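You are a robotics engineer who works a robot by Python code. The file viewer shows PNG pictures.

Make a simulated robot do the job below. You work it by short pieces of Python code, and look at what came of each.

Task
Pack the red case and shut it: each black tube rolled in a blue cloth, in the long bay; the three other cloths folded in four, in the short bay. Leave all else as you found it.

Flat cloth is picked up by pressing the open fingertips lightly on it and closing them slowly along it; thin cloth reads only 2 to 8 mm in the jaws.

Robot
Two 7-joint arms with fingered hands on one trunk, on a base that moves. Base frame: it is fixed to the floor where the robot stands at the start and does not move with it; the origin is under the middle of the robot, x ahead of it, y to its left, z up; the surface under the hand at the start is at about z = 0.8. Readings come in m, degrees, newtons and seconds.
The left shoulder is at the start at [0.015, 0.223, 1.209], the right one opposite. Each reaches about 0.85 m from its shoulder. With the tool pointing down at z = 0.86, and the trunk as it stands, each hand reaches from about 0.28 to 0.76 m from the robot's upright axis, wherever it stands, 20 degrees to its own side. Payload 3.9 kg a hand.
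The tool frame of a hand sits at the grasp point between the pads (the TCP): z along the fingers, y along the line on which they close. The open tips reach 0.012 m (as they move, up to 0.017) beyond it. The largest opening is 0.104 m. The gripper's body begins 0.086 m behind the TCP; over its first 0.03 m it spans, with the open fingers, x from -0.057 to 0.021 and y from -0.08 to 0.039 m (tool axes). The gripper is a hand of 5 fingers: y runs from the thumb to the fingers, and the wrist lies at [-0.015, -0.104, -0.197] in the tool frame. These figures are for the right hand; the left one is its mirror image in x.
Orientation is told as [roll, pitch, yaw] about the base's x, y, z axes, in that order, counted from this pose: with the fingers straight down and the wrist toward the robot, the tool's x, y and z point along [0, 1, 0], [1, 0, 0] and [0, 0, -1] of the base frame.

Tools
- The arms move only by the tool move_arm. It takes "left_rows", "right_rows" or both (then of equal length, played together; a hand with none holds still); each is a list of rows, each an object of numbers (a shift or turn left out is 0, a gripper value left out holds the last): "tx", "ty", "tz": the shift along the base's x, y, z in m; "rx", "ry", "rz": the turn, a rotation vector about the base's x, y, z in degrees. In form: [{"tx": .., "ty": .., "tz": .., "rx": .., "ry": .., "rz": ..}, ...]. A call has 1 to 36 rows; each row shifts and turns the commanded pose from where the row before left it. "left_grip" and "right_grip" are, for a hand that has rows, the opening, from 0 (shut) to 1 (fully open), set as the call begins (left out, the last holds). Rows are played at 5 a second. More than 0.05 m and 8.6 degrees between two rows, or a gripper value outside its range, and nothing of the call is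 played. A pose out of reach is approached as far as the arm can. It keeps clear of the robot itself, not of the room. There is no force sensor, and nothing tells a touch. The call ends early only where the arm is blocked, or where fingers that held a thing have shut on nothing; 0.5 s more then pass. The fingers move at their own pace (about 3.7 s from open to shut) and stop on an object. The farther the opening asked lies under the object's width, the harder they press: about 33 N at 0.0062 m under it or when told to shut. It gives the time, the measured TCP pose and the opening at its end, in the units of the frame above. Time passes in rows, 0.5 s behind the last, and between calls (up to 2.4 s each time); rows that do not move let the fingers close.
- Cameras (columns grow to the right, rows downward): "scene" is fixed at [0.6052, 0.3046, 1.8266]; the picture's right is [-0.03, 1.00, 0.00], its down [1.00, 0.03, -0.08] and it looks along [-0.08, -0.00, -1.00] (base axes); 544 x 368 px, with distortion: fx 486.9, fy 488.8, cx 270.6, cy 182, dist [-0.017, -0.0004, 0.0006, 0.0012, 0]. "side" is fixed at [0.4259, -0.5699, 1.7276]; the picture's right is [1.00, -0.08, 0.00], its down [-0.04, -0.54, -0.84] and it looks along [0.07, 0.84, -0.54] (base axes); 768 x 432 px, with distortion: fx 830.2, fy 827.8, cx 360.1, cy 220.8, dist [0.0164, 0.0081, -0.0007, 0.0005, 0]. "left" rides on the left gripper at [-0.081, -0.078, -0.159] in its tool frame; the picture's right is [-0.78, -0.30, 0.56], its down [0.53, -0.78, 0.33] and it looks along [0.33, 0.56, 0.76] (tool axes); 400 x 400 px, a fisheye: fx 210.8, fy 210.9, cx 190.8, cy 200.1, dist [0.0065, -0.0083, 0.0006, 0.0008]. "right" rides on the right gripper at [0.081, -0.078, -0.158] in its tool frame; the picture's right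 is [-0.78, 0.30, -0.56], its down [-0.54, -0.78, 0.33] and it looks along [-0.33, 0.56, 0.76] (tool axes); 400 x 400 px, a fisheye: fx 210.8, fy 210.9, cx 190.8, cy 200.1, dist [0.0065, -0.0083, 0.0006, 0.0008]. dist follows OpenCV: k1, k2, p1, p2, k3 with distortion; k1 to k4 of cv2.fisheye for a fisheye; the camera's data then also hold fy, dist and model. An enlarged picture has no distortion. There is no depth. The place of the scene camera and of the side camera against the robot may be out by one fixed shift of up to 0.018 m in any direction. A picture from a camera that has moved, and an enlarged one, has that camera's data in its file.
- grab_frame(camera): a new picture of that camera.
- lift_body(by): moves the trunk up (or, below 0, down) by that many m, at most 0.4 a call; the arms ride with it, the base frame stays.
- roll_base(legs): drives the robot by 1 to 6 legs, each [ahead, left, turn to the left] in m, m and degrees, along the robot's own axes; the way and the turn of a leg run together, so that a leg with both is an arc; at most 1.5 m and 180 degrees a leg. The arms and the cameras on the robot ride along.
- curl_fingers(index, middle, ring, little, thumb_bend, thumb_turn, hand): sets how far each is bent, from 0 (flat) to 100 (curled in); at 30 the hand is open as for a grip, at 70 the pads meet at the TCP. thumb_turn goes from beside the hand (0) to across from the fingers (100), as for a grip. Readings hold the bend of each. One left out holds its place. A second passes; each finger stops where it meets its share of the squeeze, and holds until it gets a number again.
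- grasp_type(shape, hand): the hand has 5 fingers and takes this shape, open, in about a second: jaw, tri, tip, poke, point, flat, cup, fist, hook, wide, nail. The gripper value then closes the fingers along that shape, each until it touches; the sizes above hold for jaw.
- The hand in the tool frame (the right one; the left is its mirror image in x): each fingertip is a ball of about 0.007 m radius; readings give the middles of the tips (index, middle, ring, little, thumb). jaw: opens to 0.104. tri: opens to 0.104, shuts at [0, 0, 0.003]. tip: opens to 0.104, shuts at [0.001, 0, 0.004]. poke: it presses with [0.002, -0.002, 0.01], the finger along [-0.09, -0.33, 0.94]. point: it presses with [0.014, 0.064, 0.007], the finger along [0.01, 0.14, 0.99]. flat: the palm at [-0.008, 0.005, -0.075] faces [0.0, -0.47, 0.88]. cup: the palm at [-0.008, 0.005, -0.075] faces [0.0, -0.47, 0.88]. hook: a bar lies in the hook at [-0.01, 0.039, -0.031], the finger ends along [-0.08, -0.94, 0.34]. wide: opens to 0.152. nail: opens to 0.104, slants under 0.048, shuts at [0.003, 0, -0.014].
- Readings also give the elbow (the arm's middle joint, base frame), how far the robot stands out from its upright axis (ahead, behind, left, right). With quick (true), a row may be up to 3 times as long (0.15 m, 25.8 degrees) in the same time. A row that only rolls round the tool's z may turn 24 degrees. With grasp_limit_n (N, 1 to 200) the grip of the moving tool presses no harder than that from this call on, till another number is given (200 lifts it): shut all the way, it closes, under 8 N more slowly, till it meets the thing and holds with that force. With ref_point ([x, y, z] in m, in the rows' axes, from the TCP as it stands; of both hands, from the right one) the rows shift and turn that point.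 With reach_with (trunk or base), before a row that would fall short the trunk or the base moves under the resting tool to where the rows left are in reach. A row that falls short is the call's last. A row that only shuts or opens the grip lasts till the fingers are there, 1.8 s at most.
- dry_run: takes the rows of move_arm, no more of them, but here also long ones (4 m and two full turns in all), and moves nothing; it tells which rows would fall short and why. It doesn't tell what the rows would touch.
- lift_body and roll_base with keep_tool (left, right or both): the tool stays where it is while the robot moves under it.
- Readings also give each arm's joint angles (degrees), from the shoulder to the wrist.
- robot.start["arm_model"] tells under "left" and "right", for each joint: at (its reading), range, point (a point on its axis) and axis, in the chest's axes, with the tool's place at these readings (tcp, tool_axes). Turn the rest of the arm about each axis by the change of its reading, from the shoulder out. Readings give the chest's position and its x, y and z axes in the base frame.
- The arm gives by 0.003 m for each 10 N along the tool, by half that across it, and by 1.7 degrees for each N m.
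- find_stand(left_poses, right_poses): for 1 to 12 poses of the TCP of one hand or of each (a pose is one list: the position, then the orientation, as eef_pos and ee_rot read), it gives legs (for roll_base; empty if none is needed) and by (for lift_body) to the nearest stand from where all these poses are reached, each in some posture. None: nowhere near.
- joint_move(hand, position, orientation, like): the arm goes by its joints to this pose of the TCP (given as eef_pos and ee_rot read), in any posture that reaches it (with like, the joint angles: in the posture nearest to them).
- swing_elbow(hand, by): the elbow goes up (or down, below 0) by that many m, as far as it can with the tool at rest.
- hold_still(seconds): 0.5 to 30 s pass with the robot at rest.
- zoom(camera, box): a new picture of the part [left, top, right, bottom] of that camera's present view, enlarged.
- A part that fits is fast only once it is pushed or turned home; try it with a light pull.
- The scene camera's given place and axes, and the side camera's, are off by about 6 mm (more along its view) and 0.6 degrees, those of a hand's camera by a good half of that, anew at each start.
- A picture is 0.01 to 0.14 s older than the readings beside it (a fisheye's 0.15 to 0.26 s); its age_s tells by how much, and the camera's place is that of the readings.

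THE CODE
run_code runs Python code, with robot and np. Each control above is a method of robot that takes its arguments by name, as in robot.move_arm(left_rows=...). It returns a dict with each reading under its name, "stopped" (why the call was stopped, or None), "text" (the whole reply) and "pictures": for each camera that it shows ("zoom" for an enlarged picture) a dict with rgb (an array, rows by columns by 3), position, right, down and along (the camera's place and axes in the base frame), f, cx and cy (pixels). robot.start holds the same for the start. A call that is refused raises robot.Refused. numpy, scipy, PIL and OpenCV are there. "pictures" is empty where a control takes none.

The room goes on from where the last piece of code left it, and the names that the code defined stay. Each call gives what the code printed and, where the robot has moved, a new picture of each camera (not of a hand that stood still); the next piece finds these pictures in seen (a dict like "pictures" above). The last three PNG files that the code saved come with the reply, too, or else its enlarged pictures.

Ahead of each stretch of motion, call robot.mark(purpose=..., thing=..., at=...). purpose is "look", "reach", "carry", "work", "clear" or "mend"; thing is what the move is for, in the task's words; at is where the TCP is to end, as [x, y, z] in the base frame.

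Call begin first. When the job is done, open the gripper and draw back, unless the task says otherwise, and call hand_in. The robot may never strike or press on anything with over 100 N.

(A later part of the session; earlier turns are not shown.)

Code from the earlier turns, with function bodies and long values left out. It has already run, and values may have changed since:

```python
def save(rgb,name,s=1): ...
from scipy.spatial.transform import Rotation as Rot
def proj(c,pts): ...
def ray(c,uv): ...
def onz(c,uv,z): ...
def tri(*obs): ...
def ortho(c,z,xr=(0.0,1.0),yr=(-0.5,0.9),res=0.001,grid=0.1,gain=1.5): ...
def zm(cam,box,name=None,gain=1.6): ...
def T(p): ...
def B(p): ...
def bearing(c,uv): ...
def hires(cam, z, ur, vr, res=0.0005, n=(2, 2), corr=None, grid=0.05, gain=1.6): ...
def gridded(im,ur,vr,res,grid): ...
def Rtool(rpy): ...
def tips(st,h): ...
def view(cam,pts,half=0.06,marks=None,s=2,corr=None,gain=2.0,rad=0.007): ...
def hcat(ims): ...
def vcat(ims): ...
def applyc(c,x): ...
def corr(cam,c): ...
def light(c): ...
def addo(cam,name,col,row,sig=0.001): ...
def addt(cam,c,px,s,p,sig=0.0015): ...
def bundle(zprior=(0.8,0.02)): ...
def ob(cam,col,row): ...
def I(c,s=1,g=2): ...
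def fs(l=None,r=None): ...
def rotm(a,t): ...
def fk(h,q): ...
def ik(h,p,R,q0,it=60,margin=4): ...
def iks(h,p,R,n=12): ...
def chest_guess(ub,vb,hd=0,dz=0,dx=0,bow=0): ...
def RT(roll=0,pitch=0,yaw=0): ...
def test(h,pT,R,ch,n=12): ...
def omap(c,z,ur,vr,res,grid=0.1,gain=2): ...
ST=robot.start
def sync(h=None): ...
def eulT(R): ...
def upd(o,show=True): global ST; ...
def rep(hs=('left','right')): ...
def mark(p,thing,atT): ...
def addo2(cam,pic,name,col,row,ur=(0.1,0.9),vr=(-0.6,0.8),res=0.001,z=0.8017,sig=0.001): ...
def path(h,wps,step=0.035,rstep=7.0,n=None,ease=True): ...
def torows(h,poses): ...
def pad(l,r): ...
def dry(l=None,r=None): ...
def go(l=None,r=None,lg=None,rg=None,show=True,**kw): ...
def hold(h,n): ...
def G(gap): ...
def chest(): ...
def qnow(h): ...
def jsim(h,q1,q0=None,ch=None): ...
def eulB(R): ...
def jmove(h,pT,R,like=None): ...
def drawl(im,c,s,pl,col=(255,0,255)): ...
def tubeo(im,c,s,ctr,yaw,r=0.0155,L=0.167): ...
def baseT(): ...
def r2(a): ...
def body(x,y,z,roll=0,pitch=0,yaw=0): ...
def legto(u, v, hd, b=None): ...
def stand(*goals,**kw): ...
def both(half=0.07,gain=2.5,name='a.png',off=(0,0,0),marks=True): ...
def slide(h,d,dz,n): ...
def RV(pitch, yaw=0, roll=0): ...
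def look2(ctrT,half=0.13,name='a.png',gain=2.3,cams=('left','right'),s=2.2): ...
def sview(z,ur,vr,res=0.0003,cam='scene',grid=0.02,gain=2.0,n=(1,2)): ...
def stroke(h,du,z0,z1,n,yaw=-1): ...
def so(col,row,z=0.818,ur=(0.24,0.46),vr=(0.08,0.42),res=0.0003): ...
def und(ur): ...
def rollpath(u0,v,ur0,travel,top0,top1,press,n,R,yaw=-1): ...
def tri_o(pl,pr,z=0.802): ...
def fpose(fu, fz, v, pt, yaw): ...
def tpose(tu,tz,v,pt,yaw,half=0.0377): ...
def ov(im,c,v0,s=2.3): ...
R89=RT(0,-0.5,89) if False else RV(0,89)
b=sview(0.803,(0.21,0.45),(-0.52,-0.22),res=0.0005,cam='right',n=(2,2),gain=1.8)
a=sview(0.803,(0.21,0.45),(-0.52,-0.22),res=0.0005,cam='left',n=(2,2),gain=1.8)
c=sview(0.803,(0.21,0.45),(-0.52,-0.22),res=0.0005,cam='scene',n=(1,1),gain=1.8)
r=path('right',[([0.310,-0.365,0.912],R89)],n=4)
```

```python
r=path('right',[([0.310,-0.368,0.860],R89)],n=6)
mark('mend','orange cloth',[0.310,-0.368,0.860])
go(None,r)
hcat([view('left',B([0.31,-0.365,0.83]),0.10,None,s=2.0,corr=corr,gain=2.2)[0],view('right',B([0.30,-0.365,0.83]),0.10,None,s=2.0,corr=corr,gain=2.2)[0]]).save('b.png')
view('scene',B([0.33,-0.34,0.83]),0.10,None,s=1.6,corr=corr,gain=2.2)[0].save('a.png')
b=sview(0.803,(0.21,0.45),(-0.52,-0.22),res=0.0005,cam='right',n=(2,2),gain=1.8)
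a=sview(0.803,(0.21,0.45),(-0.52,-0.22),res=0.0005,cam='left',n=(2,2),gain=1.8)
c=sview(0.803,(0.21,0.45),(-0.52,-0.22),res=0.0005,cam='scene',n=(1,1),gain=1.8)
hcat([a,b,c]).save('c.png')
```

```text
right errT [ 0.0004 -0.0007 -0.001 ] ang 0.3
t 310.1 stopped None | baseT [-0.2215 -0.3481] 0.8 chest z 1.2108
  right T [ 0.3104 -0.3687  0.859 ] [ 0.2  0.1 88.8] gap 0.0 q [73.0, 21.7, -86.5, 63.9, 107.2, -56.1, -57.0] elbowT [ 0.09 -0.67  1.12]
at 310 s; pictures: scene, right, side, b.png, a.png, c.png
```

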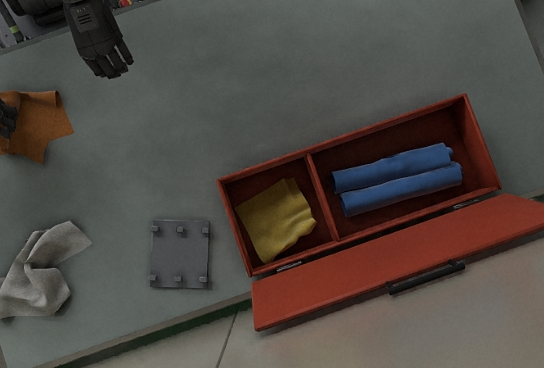

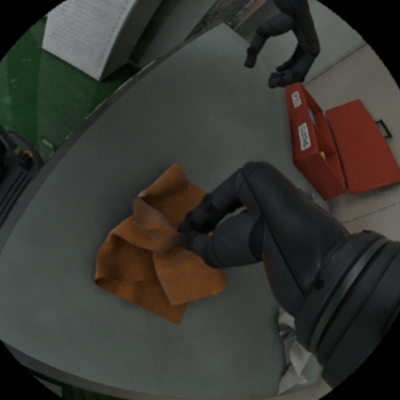

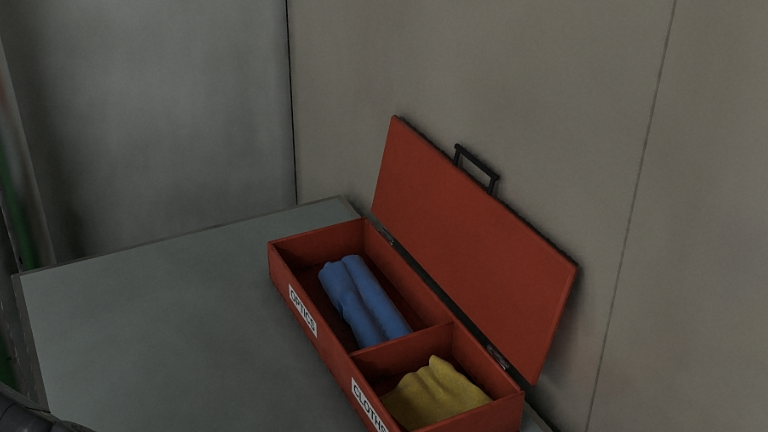

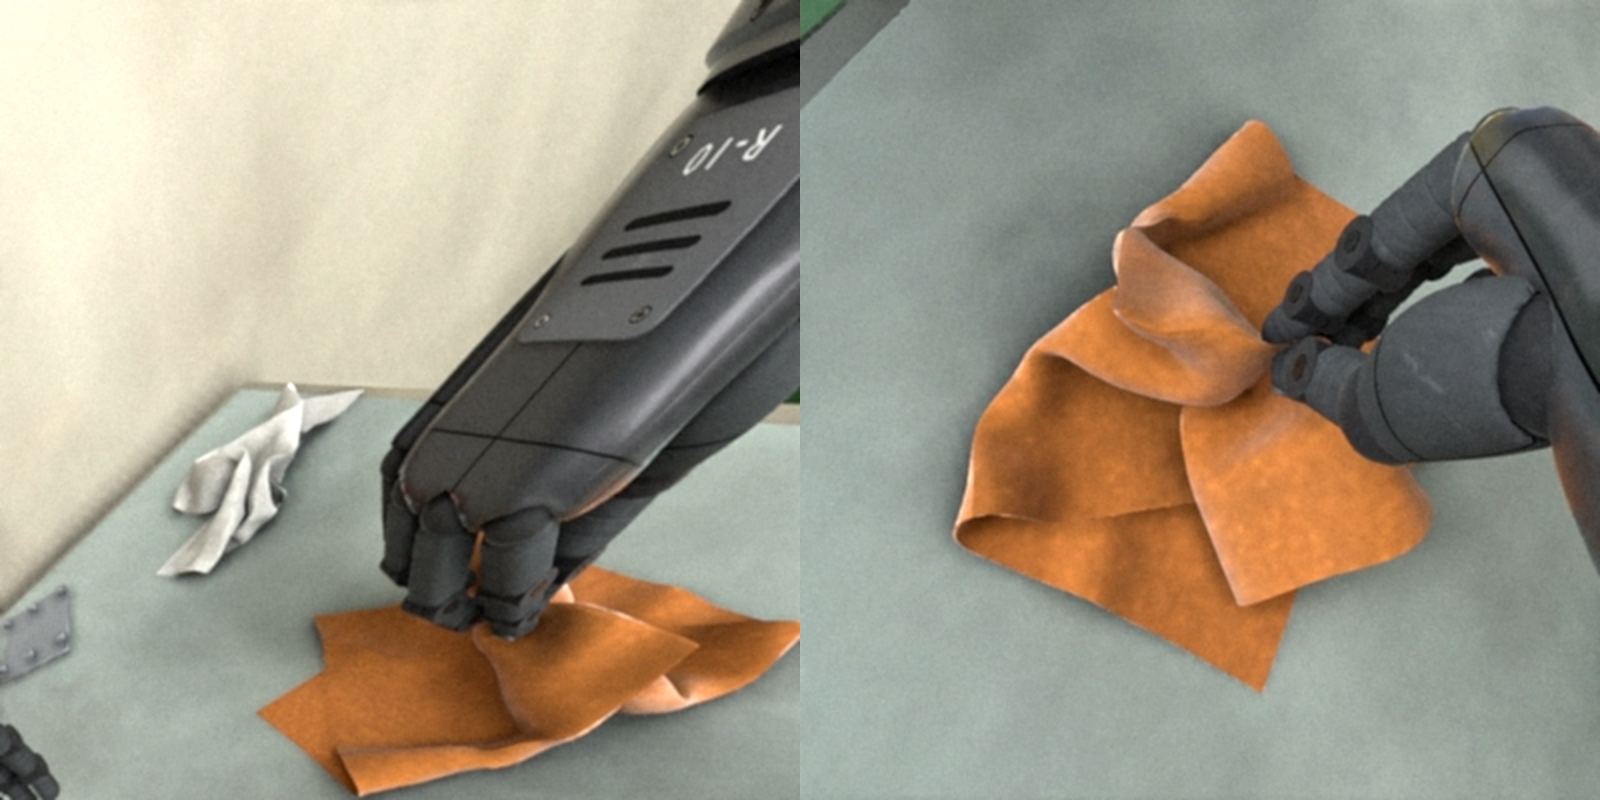

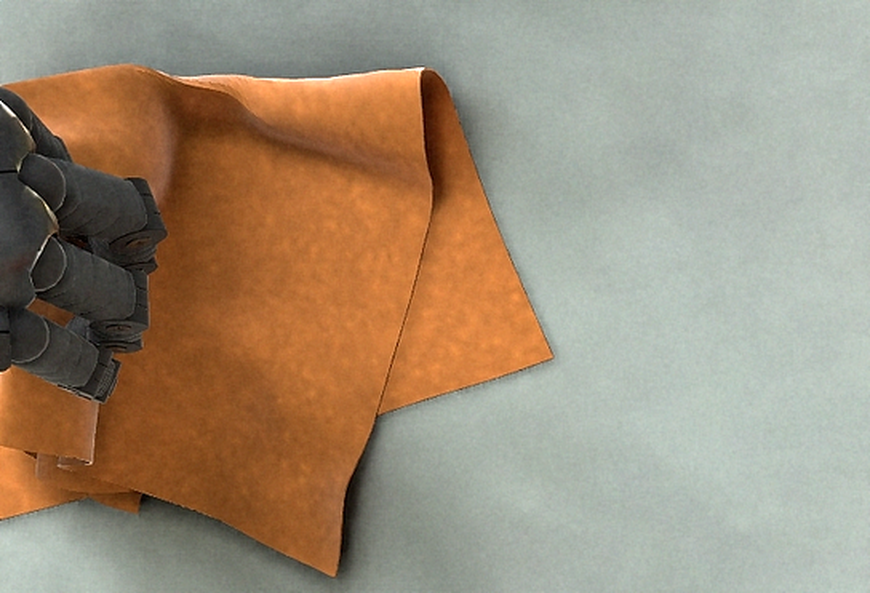

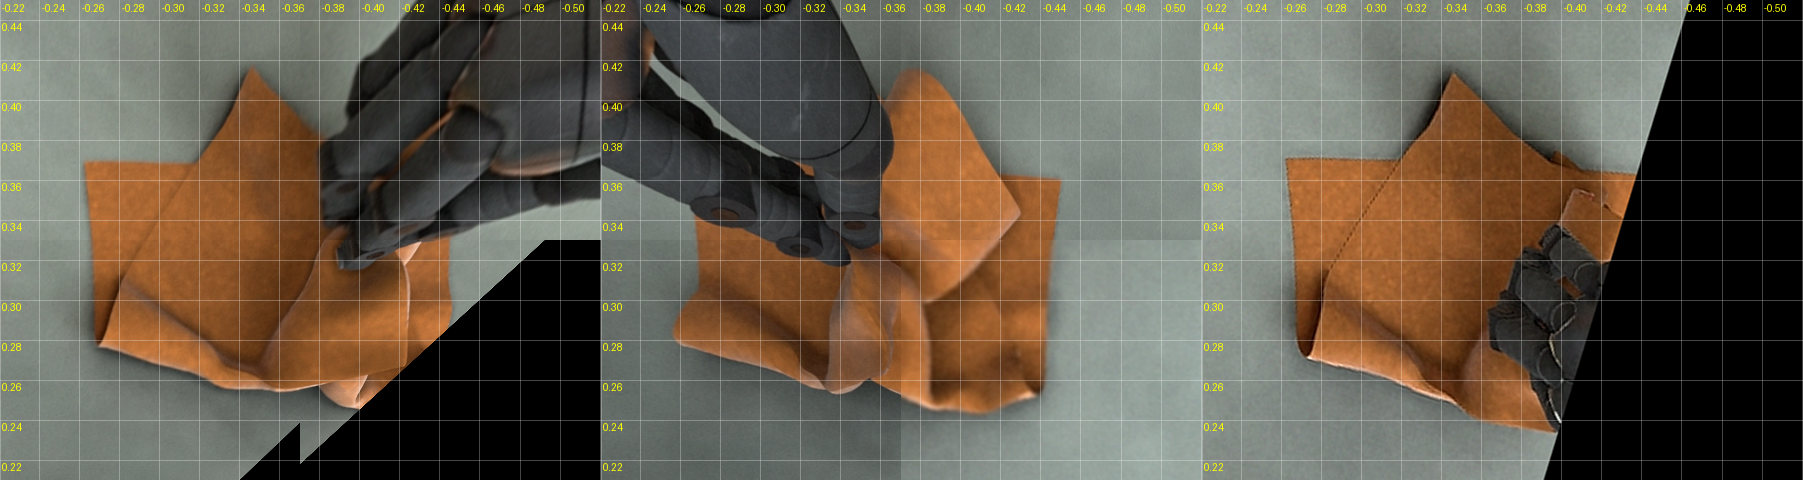

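```python
r=path('right',[([0.298,-0.366,0.890],R89),([0.262,-0.362,0.893],R89),([0.228,-0.360,0.865],R89)],n=9)
if dry(None,r):
    mark('mend','orange cloth',[0.228,-0.360,0.865])
    go(None,r)
b=sview(0.803,(0.15,0.45),(-0.52,-0.22),res=0.0005,cam='right',n=(2,2),gain=1.8)
a=sview(0.803,(0.15,0.45),(-0.52,-0.22),res=0.0005,cam='left',n=(2,2),gain=1.8)
c=sview(0.803,(0.15,0.45),(-0.52,-0.22),res=0.0005,cam='scene',n=(1,1),gain=1.8)
hcat([a,b,c]).save('c.png')
hcat([view('left',B([0.29,-0.36,0.83]),0.11,None,s=2.0,corr=corr,gain=2.2)[0],view('right',B([0.29,-0.36,0.82]),0.11,None,s=2.0,corr=corr,gain=2.2)[0]]).save('b.png')
```

```text
DRY 9 rows: every row is in reach
   right errT [ 0.     -0.0001 -0.0007] ang 0.3
t 312.4 stopped None | baseT [-0.2215 -0.3481] 0.8 chest z 1.2102
  right T [ 0.228  -0.3601  0.8643] [ 0.2  0.1 88.8] gap 0.0 q [73.7, 30.7, -91.5, 88.7, 97.7, -48.3, -38.7] elbowT [ 0.08 -0.71  1.12]
at 313 s; pictures: scene, right, side, c.png, b.png
```

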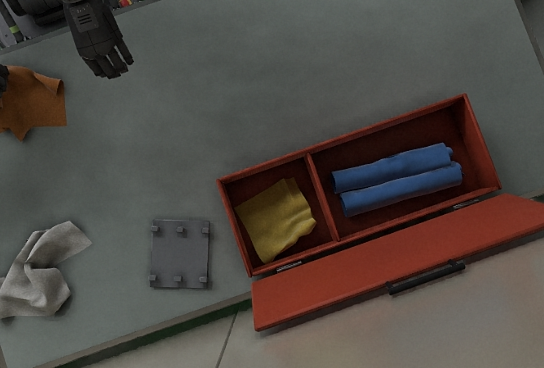

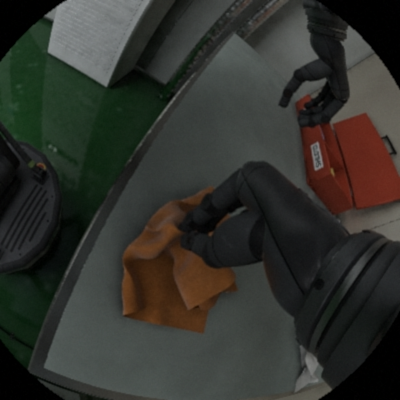

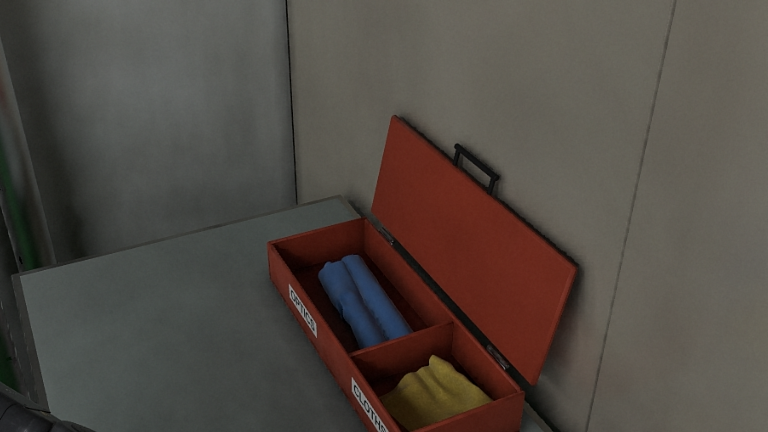

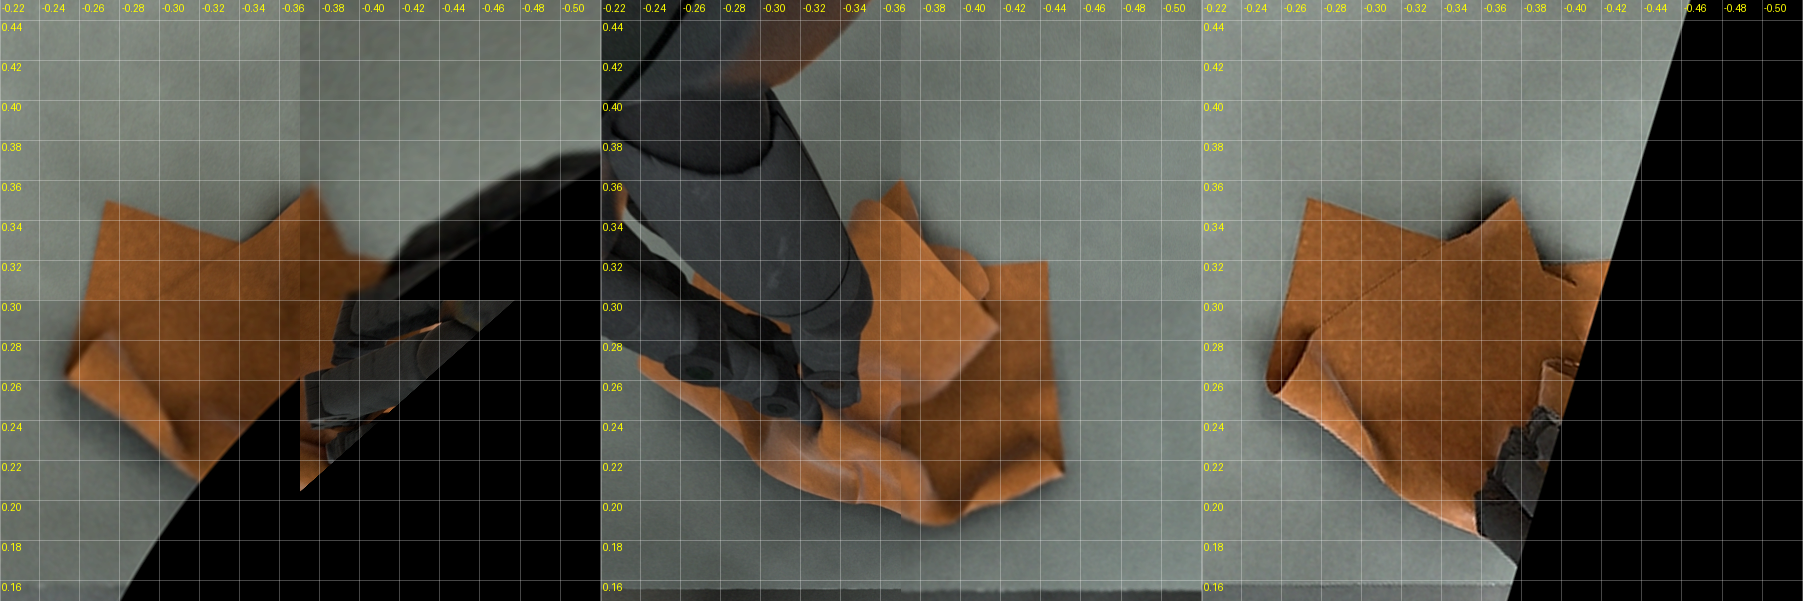

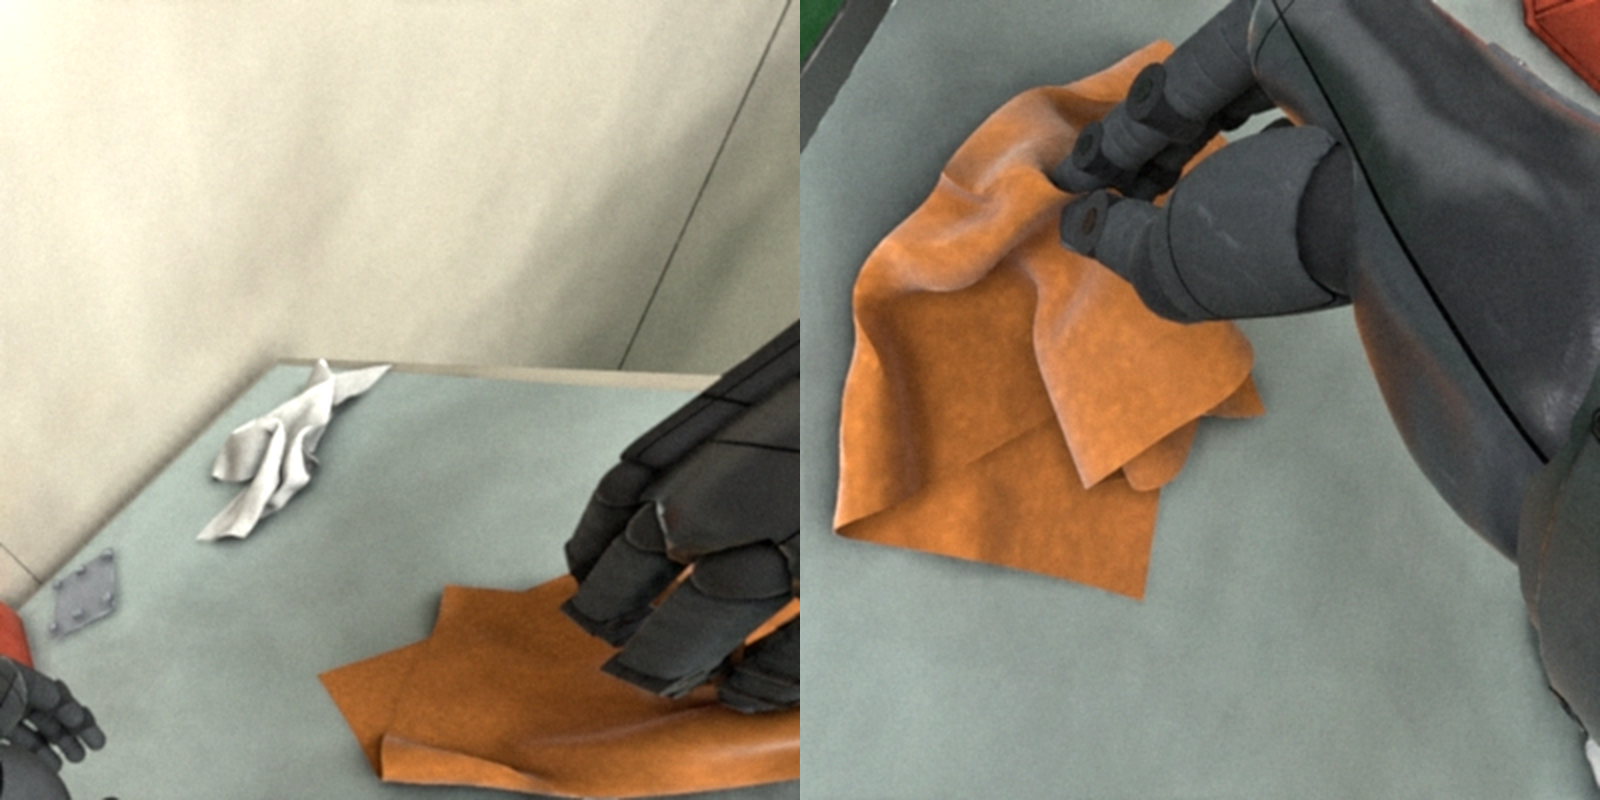

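```python
mark('mend','orange cloth',[0.222,-0.345,0.85])
go(None,path('right',[([0.222,-0.347,0.850],R89)],n=3),show=False)
YL=-17
ey=np.array([np.cos(np.radians(YL)),np.sin(np.radians(YL))]);ex=np.array([-ey[1],ey[0]])
r=hold('right',4)+path('right',[([0.222,-0.350,0.885],R89),([0.24,-0.42,0.915],RV(0,60)),([0.27,-0.50,0.90],RV(0,22))],n=12)
l=hold('left',8)+path('left',[([0.315,-0.235,0.885],RV(-2,-12))],n=8)
if dry(l,r):
    mark('clear','orange cloth',[0.27,-0.50,0.90])
    go(l,r,lg=G(0.040),rg=G(0.040))
b=sview(0.803,(0.15,0.45),(-0.52,-0.22),res=0.0005,cam='right',n=(2,2),gain=1.8)
a=sview(0.803,(0.15,0.45),(-0.52,-0.22),res=0.0005,cam='left',n=(2,2),gain=1.8)
c=sview(0.803,(0.15,0.45),(-0.52,-0.22),res=0.0005,cam='scene',n=(1,1),gain=1.8)
hcat([a,b,c]).save('c.png')
hcat([view('left',B([0.28,-0.35,0.82]),0.12,None,s=2.2,corr=corr,gain=2.2)[0],view('right',B([0.28,-0.35,0.82]),0.12,None,s=2.2,corr=corr,gain=2.2)[0]]).save('b.png')
```

```text
DRY 16 rows: every row is in reach
   left errT [-0.0001  0.0006  0.0002] ang 0.3
   right errT [ 0.0008  0.     -0.0013] ang 0.2
t 318.8 stopped None | baseT [-0.2215 -0.3481] 0.8 chest z 1.2106
  left T [ 0.3149 -0.2344  0.8852] [  0.4  -2.2 -11.9] gap 0.0391 q [75.7, 35.8, -92.8, 97.9, 40.5, -58.5, 63.7] elbowT [0.05 0.06 1.14]
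  right T [ 0.2708 -0.5     0.8987] [-0.  -0.2 21.9] gap 0.0415 q [76.5, 50.3, -92.6, 109.2, 47.9, -53.3, 51.2] elbowT [ 0.02 -0.8   1.15]
at 319 s; pictures: scene, right, left, side, c.png, b.png
```

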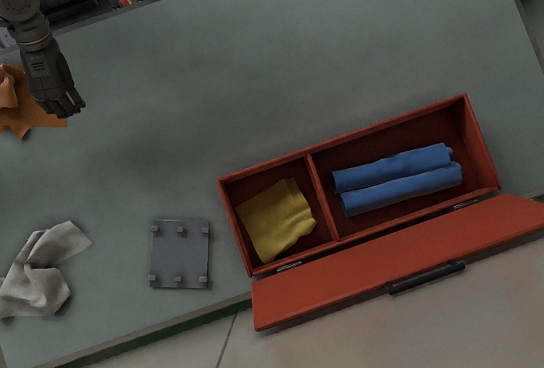

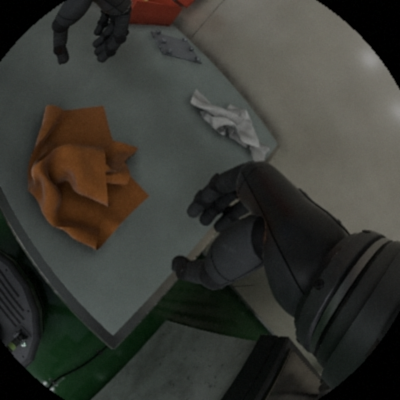

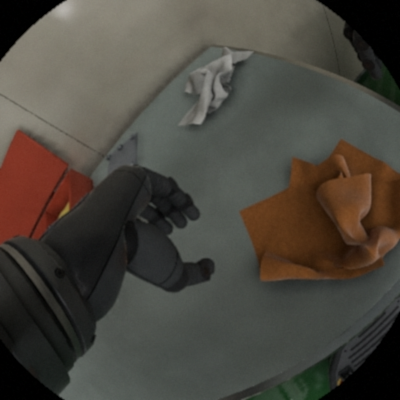

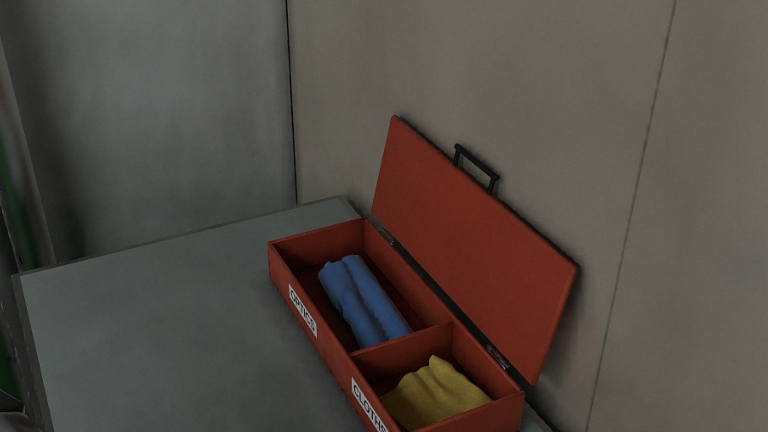

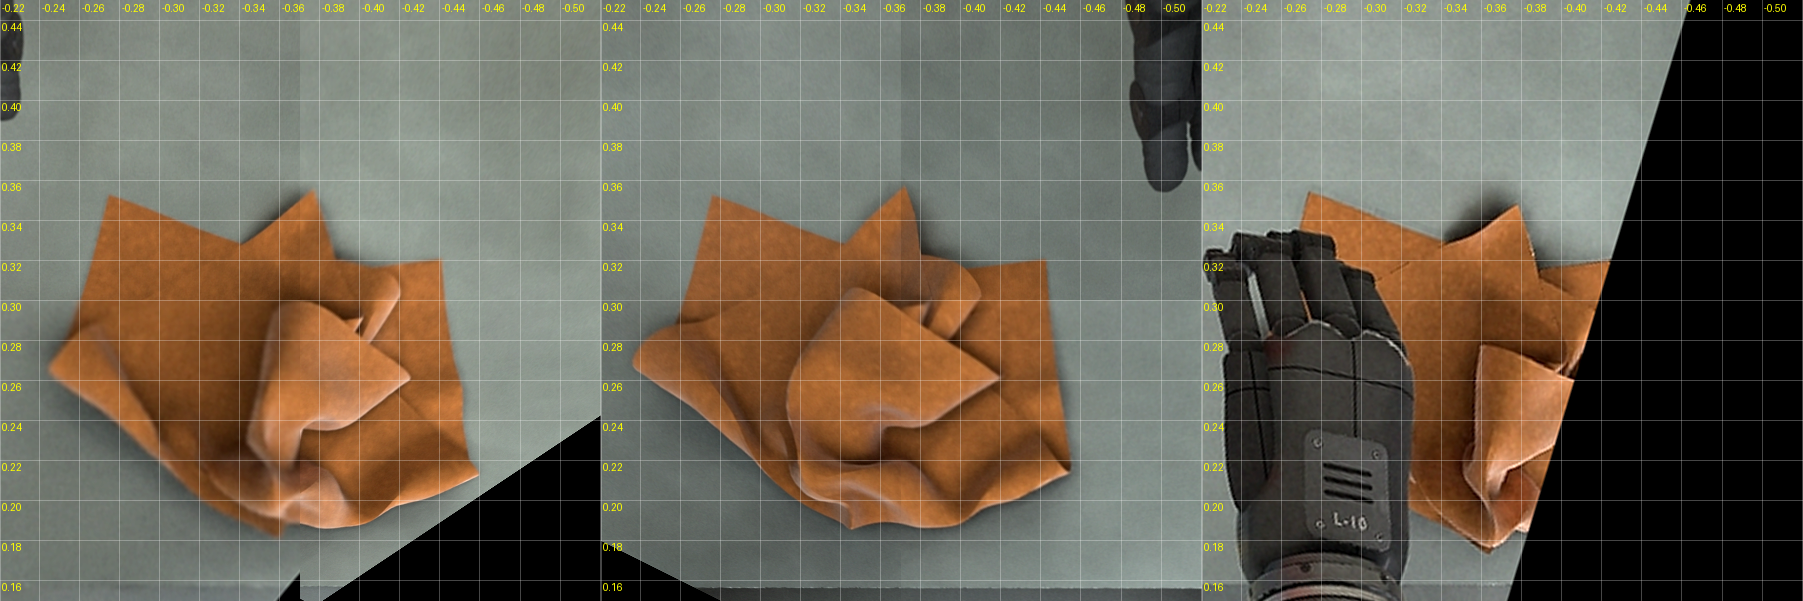

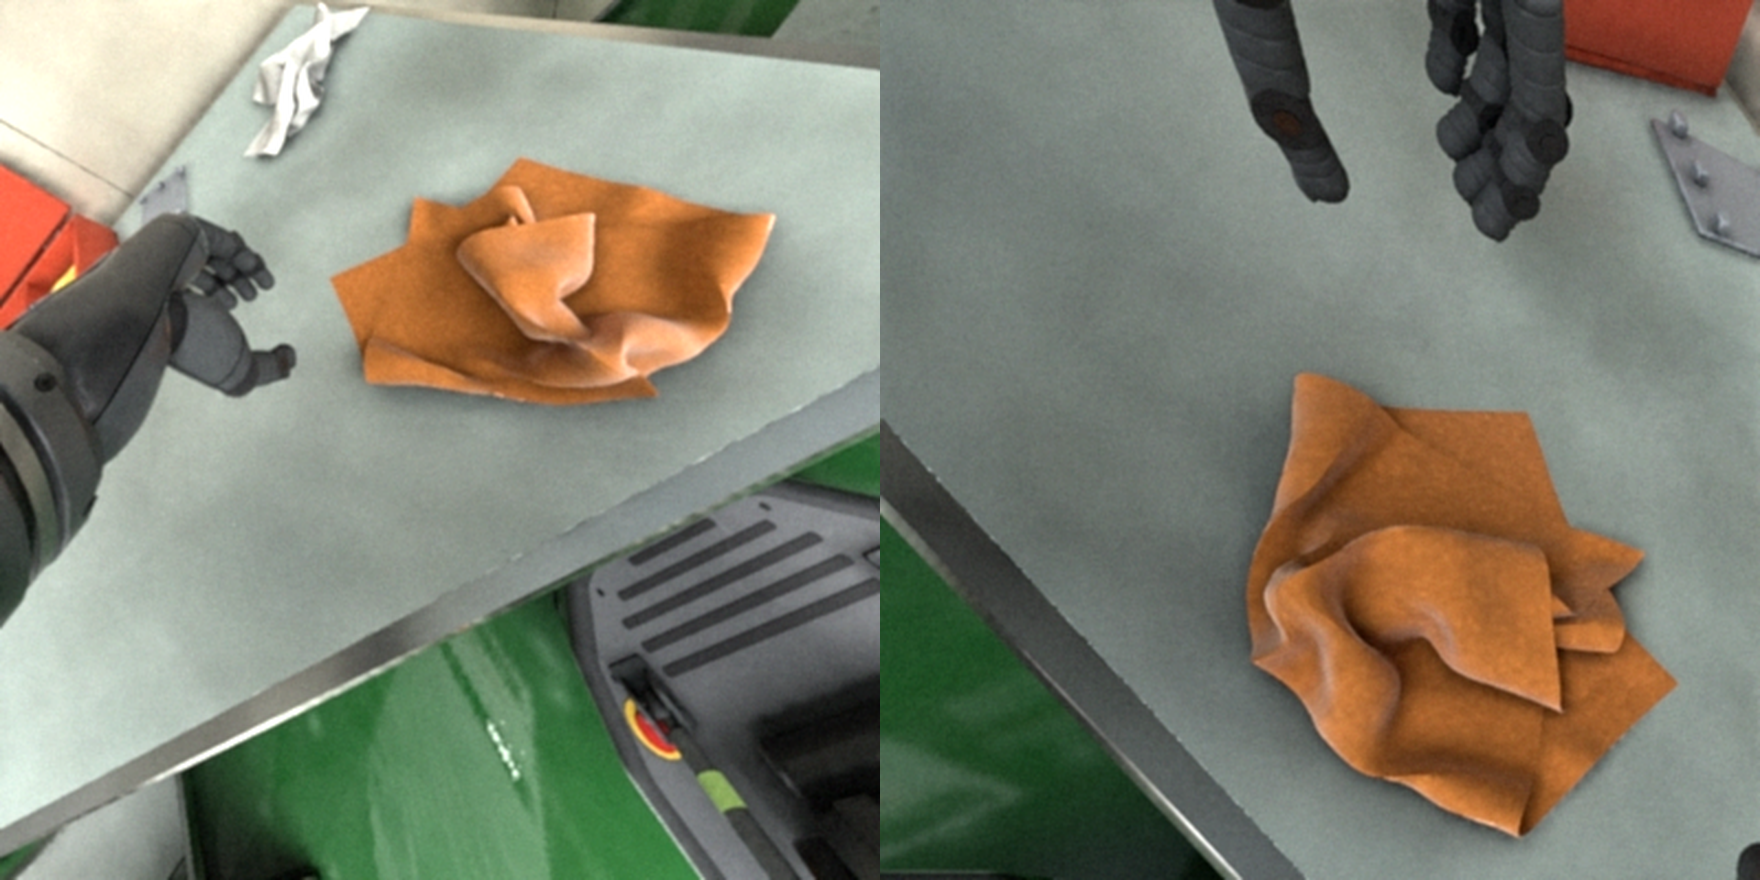

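```python
RC=RT(0,0,-19)@Rot.from_rotvec([np.radians(0),0,0]).as_matrix()
def tilt(R,deg):  # pitch about the tool's own x axis; negative = fingers point forward, thumb lower
    ax=R[:,0];return Rot.from_rotvec(ax*np.radians(deg)).as_matrix()@R
RC=tilt(RT(0,0,-19),-1.0);print(eulT(RC))
pc=[0.3206,-0.2805]
l=path('left',[([*pc,0.835],RC),([*pc,0.8145],RC)],n=5)+[(B([*pc,0.8114]),RC)]*3
if dry(l):
    mark('mend','orange cloth',[*pc,0.8114])
    go(l,lg=G(0.037))
    print(T(tips(ST,'left')))
    go(hold('left',1),lg=0,grasp_limit_n=7)
print(np.array(ST['left_fingertips']))
hcat([view('left',np.array(ST['left_eef_pos']),0.05,None,s=2.2,corr=corr,gain=2.2)[0],view('right',np.array(ST['left_eef_pos']),0.05,None,s=2.2,corr=corr,gain=2.2)[0]]).save('b.png')
```

```text
[  0.  -1. -19.]
DRY 8 rows: every row is in reach
   left errT [0.0003 0.0003 0.0018] ang 0.1
t 320.9 stopped None | baseT [-0.2215 -0.3481] 0.8 chest z 1.2108
  left T [ 0.3209 -0.2802  0.8132] [  0.1  -1.  -19.1] gap 0.035 q [69.8, 26.9, -95.6, 85.4, 38.4, -48.8, 58.8] elbowT [0.07 0.01 1.1 ]
[[ 0.3439 -0.2948  0.8092]
 [ 0.3479 -0.2781  0.8099]
 [ 0.3552 -0.2634  0.8128]
 [ 0.361  -0.2485  0.8251]
 [ 0.2957 -0.2712  0.8086]]
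   left errT [ 0.0008 -0.      0.0015] ang 0.2
t 323.5 stopped None | baseT [-0.2215 -0.3481] 0.8 chest z 1.2107
  left T [ 0.3214 -0.2805  0.8129] [  0.1  -1.2 -19.1] gap 0.0 q [69.7, 26.9, -95.6, 85.5, 38.0, -48.7, 59.0] elbowT [0.07 0.01 1.1 ]
[[-0.0074  0.003   0.0043]
 [ 0.0119  0.0006  0.0039]
 [ 0.0283  0.0002  0.0013]
 [ 0.0428  0.0012 -0.0122]
 [ 0.0009 -0.0049  0.0044]]
at 323 s; pictures: scene, left, side, b.png
```

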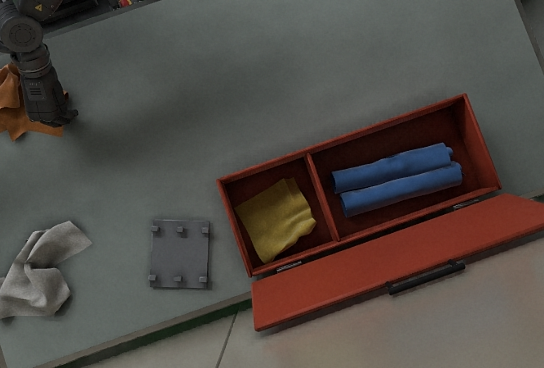

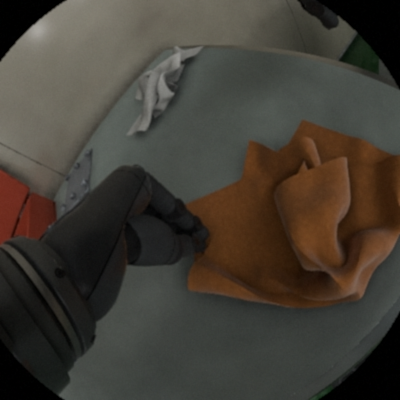

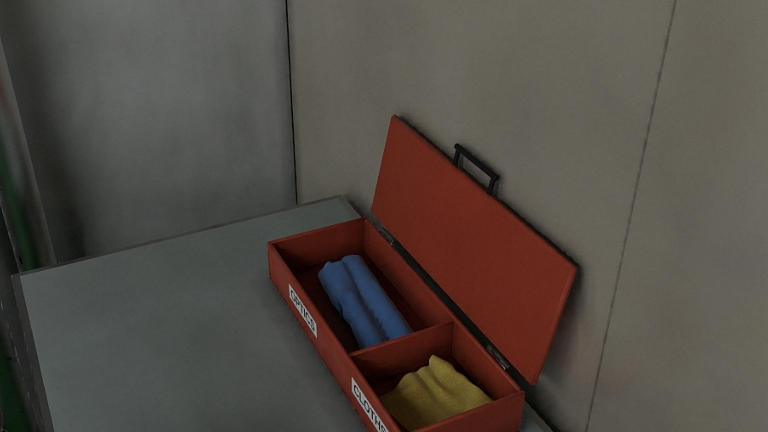

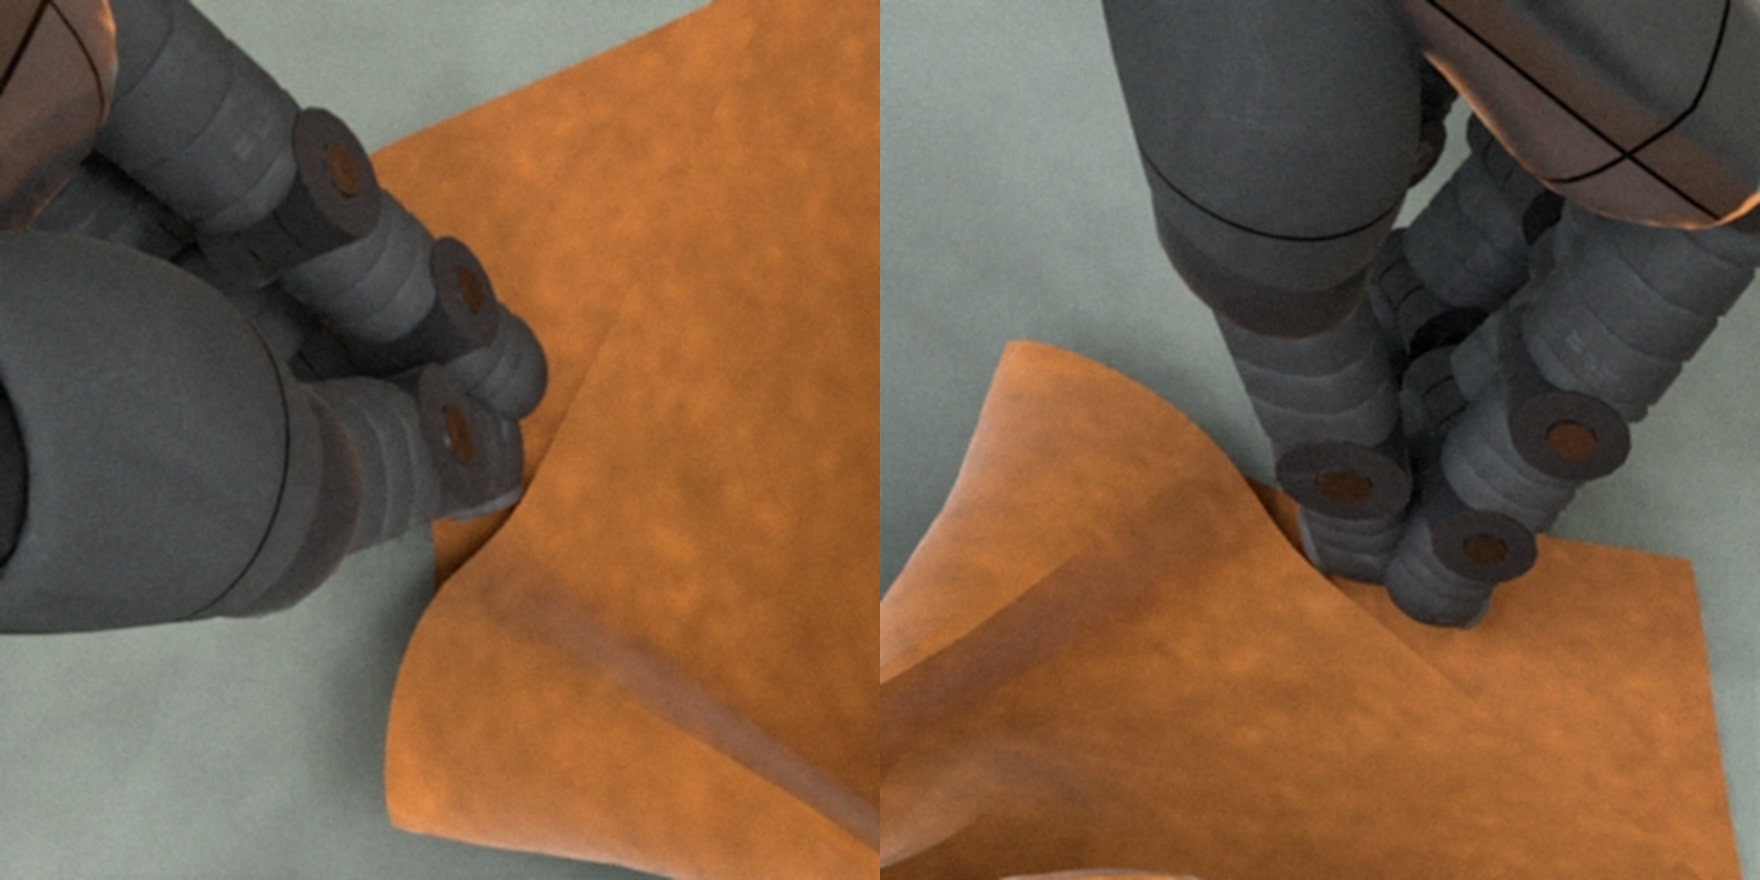

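```python
b=sview(0.802,(0.18,0.42),(-0.50,-0.22),res=0.0004,cam='right',n=(2,2),gain=1.8)
a=sview(0.802,(0.18,0.42),(-0.50,-0.22),res=0.0004,cam='left',n=(2,2),gain=1.8)
hcat([a,b]).save('c.png')
```

```text
at 323 s; pictures: c.png
```

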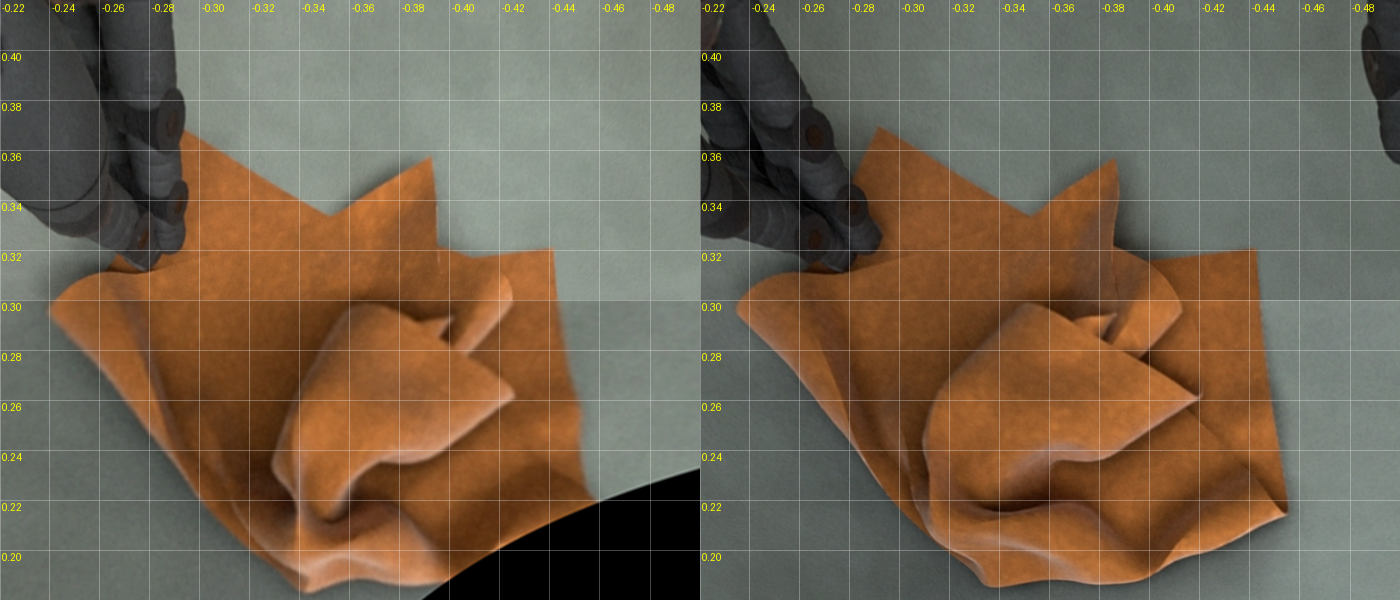

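```python
RC=tilt(RT(0,0,-73),-0.3);pc=[0.3466,-0.2986]
l=path('left',[([0.323,-0.281,0.830],RT(0,0,-24)),([0.338,-0.292,0.838],RT(0,0,-55)),([*pc,0.828],RC),([*pc,0.8135],RC)],n=12)+[(B([*pc,0.8108]),RC)]*2
if dry(l):
    mark('mend','orange cloth',[*pc,0.8108])
    go(l[:2],show=False,grasp_limit_n=200)
    go(l[2:],lg=G(0.053))
    print(T(tips(ST,'left')))
hcat([view('left',np.array(ST['left_eef_pos']),0.06,None,s=2.2,corr=corr,gain=2.2)[0],view('right',np.array(ST['left_eef_pos']),0.06,None,s=2.2,corr=corr,gain=2.2)[0]]).save('b.png')
```

```text
DRY 14 rows: every row is in reach
   left errT [-0.0001  0.0003  0.0008] ang 0.4
t 327.2 stopped None | baseT [-0.2215 -0.3481] 0.8 chest z 1.2104
  left T [ 0.3465 -0.2983  0.8116] [ -0.3  -0.3 -72.8] gap 0.0534 q [70.0, 17.8, -88.6, 53.5, 106.5, -46.8, -51.9] elbowT [ 0.08 -0.04  1.1 ]
[[ 0.3504 -0.3334  0.8077]
 [ 0.368  -0.3276  0.8069]
 [ 0.3836 -0.3224  0.812 ]
 [ 0.3964 -0.3204  0.8238]
 [ 0.3359 -0.2649  0.8074]]
at 327 s; pictures: scene, left, side, b.png
```

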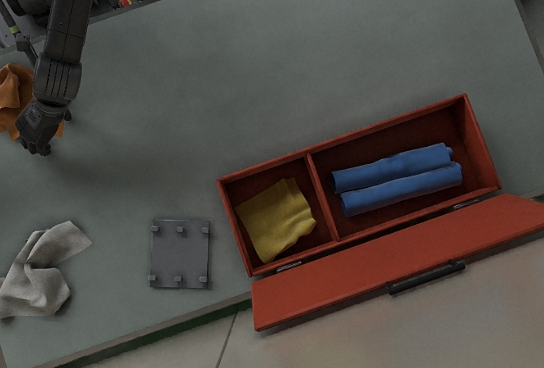

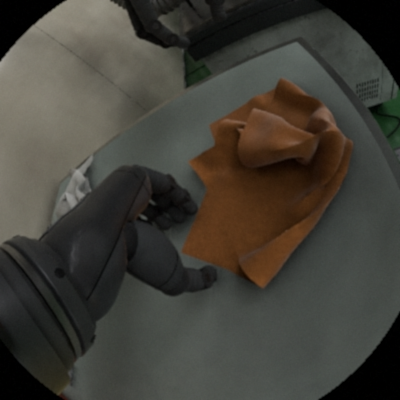

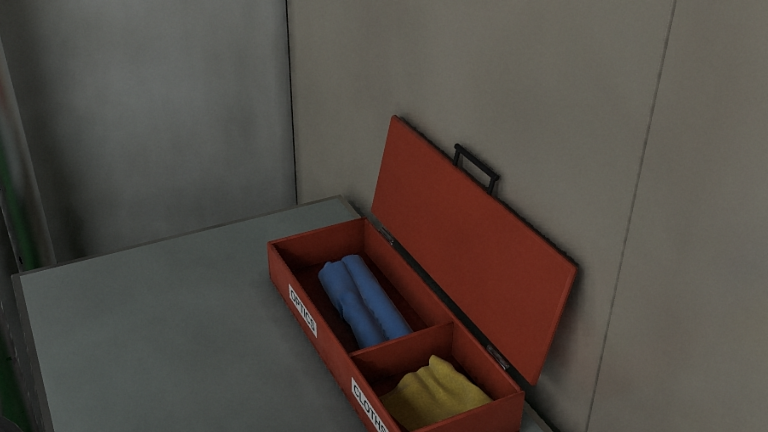

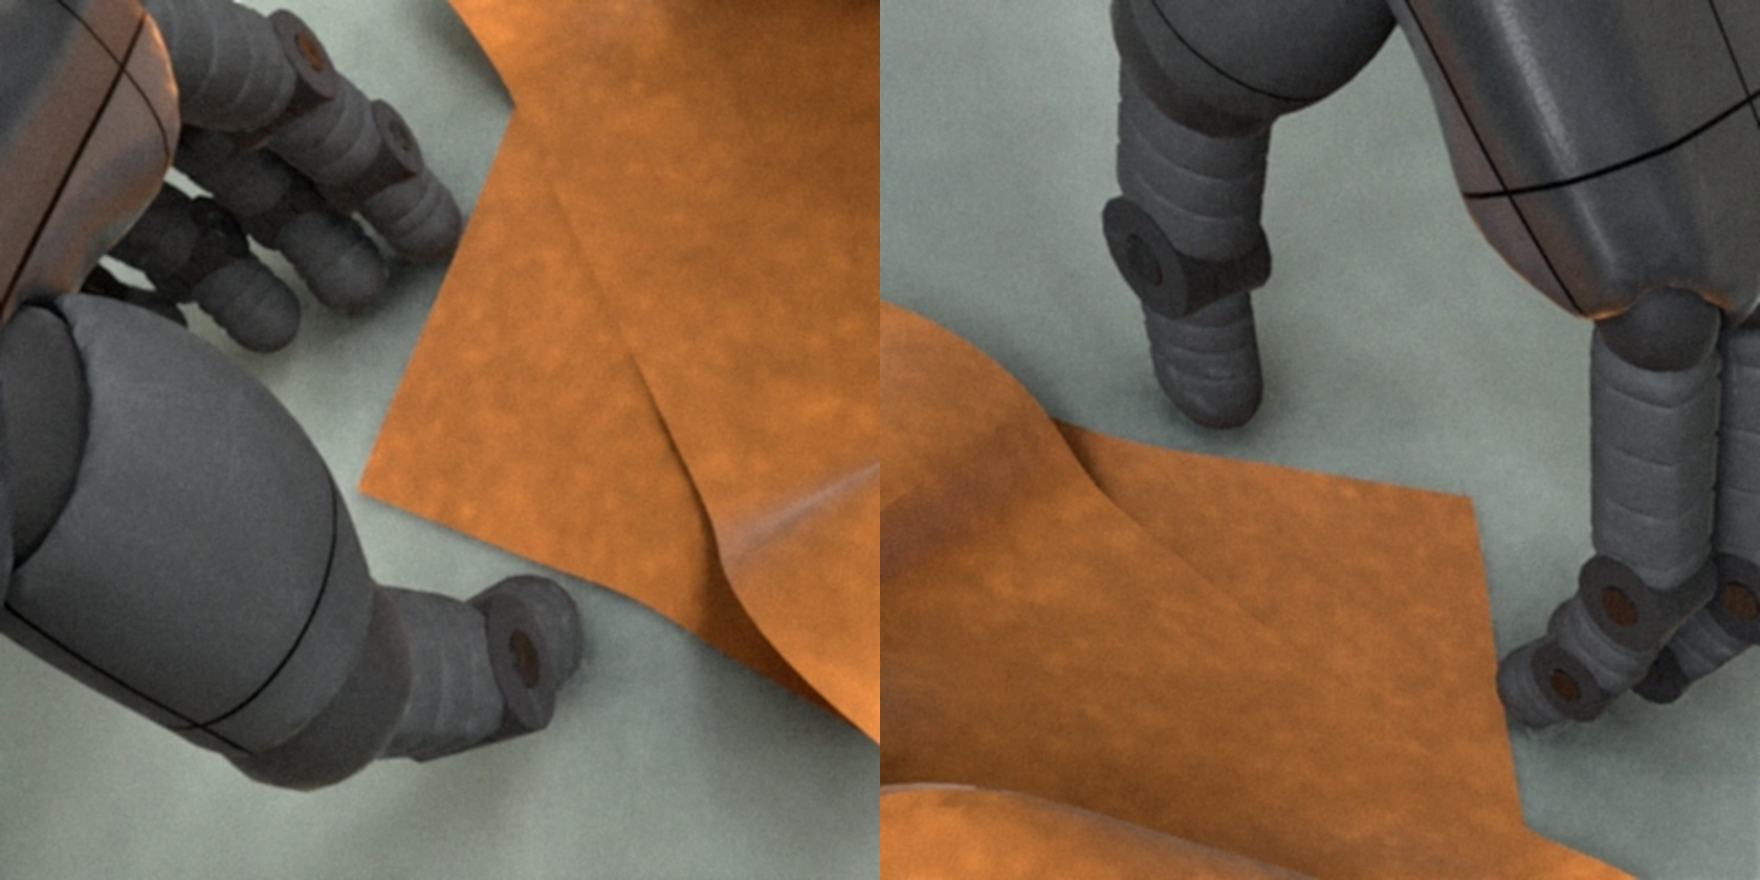

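```python
go(hold('left',1),lg=0)
print(np.array(ST['left_fingertips']))
hcat([view('left',np.array(ST['left_eef_pos']),0.05,None,s=2.2,corr=corr,gain=2.2)[0],view('right',np.array(ST['left_eef_pos']),0.05,None,s=2.2,corr=corr,gain=2.2)[0]]).save('b.png')
```

```text
left errT [0.0006 0.0004 0.001 ] ang 0.3
t 330.6 stopped None | baseT [-0.2215 -0.3481] 0.8 chest z 1.2104
  left T [ 0.3472 -0.2982  0.8118] [ -0.2  -0.3 -72.8] gap 0.0 q [70.0, 17.8, -88.6, 53.4, 106.5, -46.8, -51.8] elbowT [ 0.08 -0.04  1.1 ]
[[-0.0071  0.0024  0.004 ]
 [ 0.0095 -0.0017  0.0029]
 [ 0.0281  0.0001  0.001 ]
 [ 0.0434  0.0011 -0.0124]
 [ 0.0006 -0.0003  0.0029]]
at 331 s; pictures: scene, left, side, b.png
```

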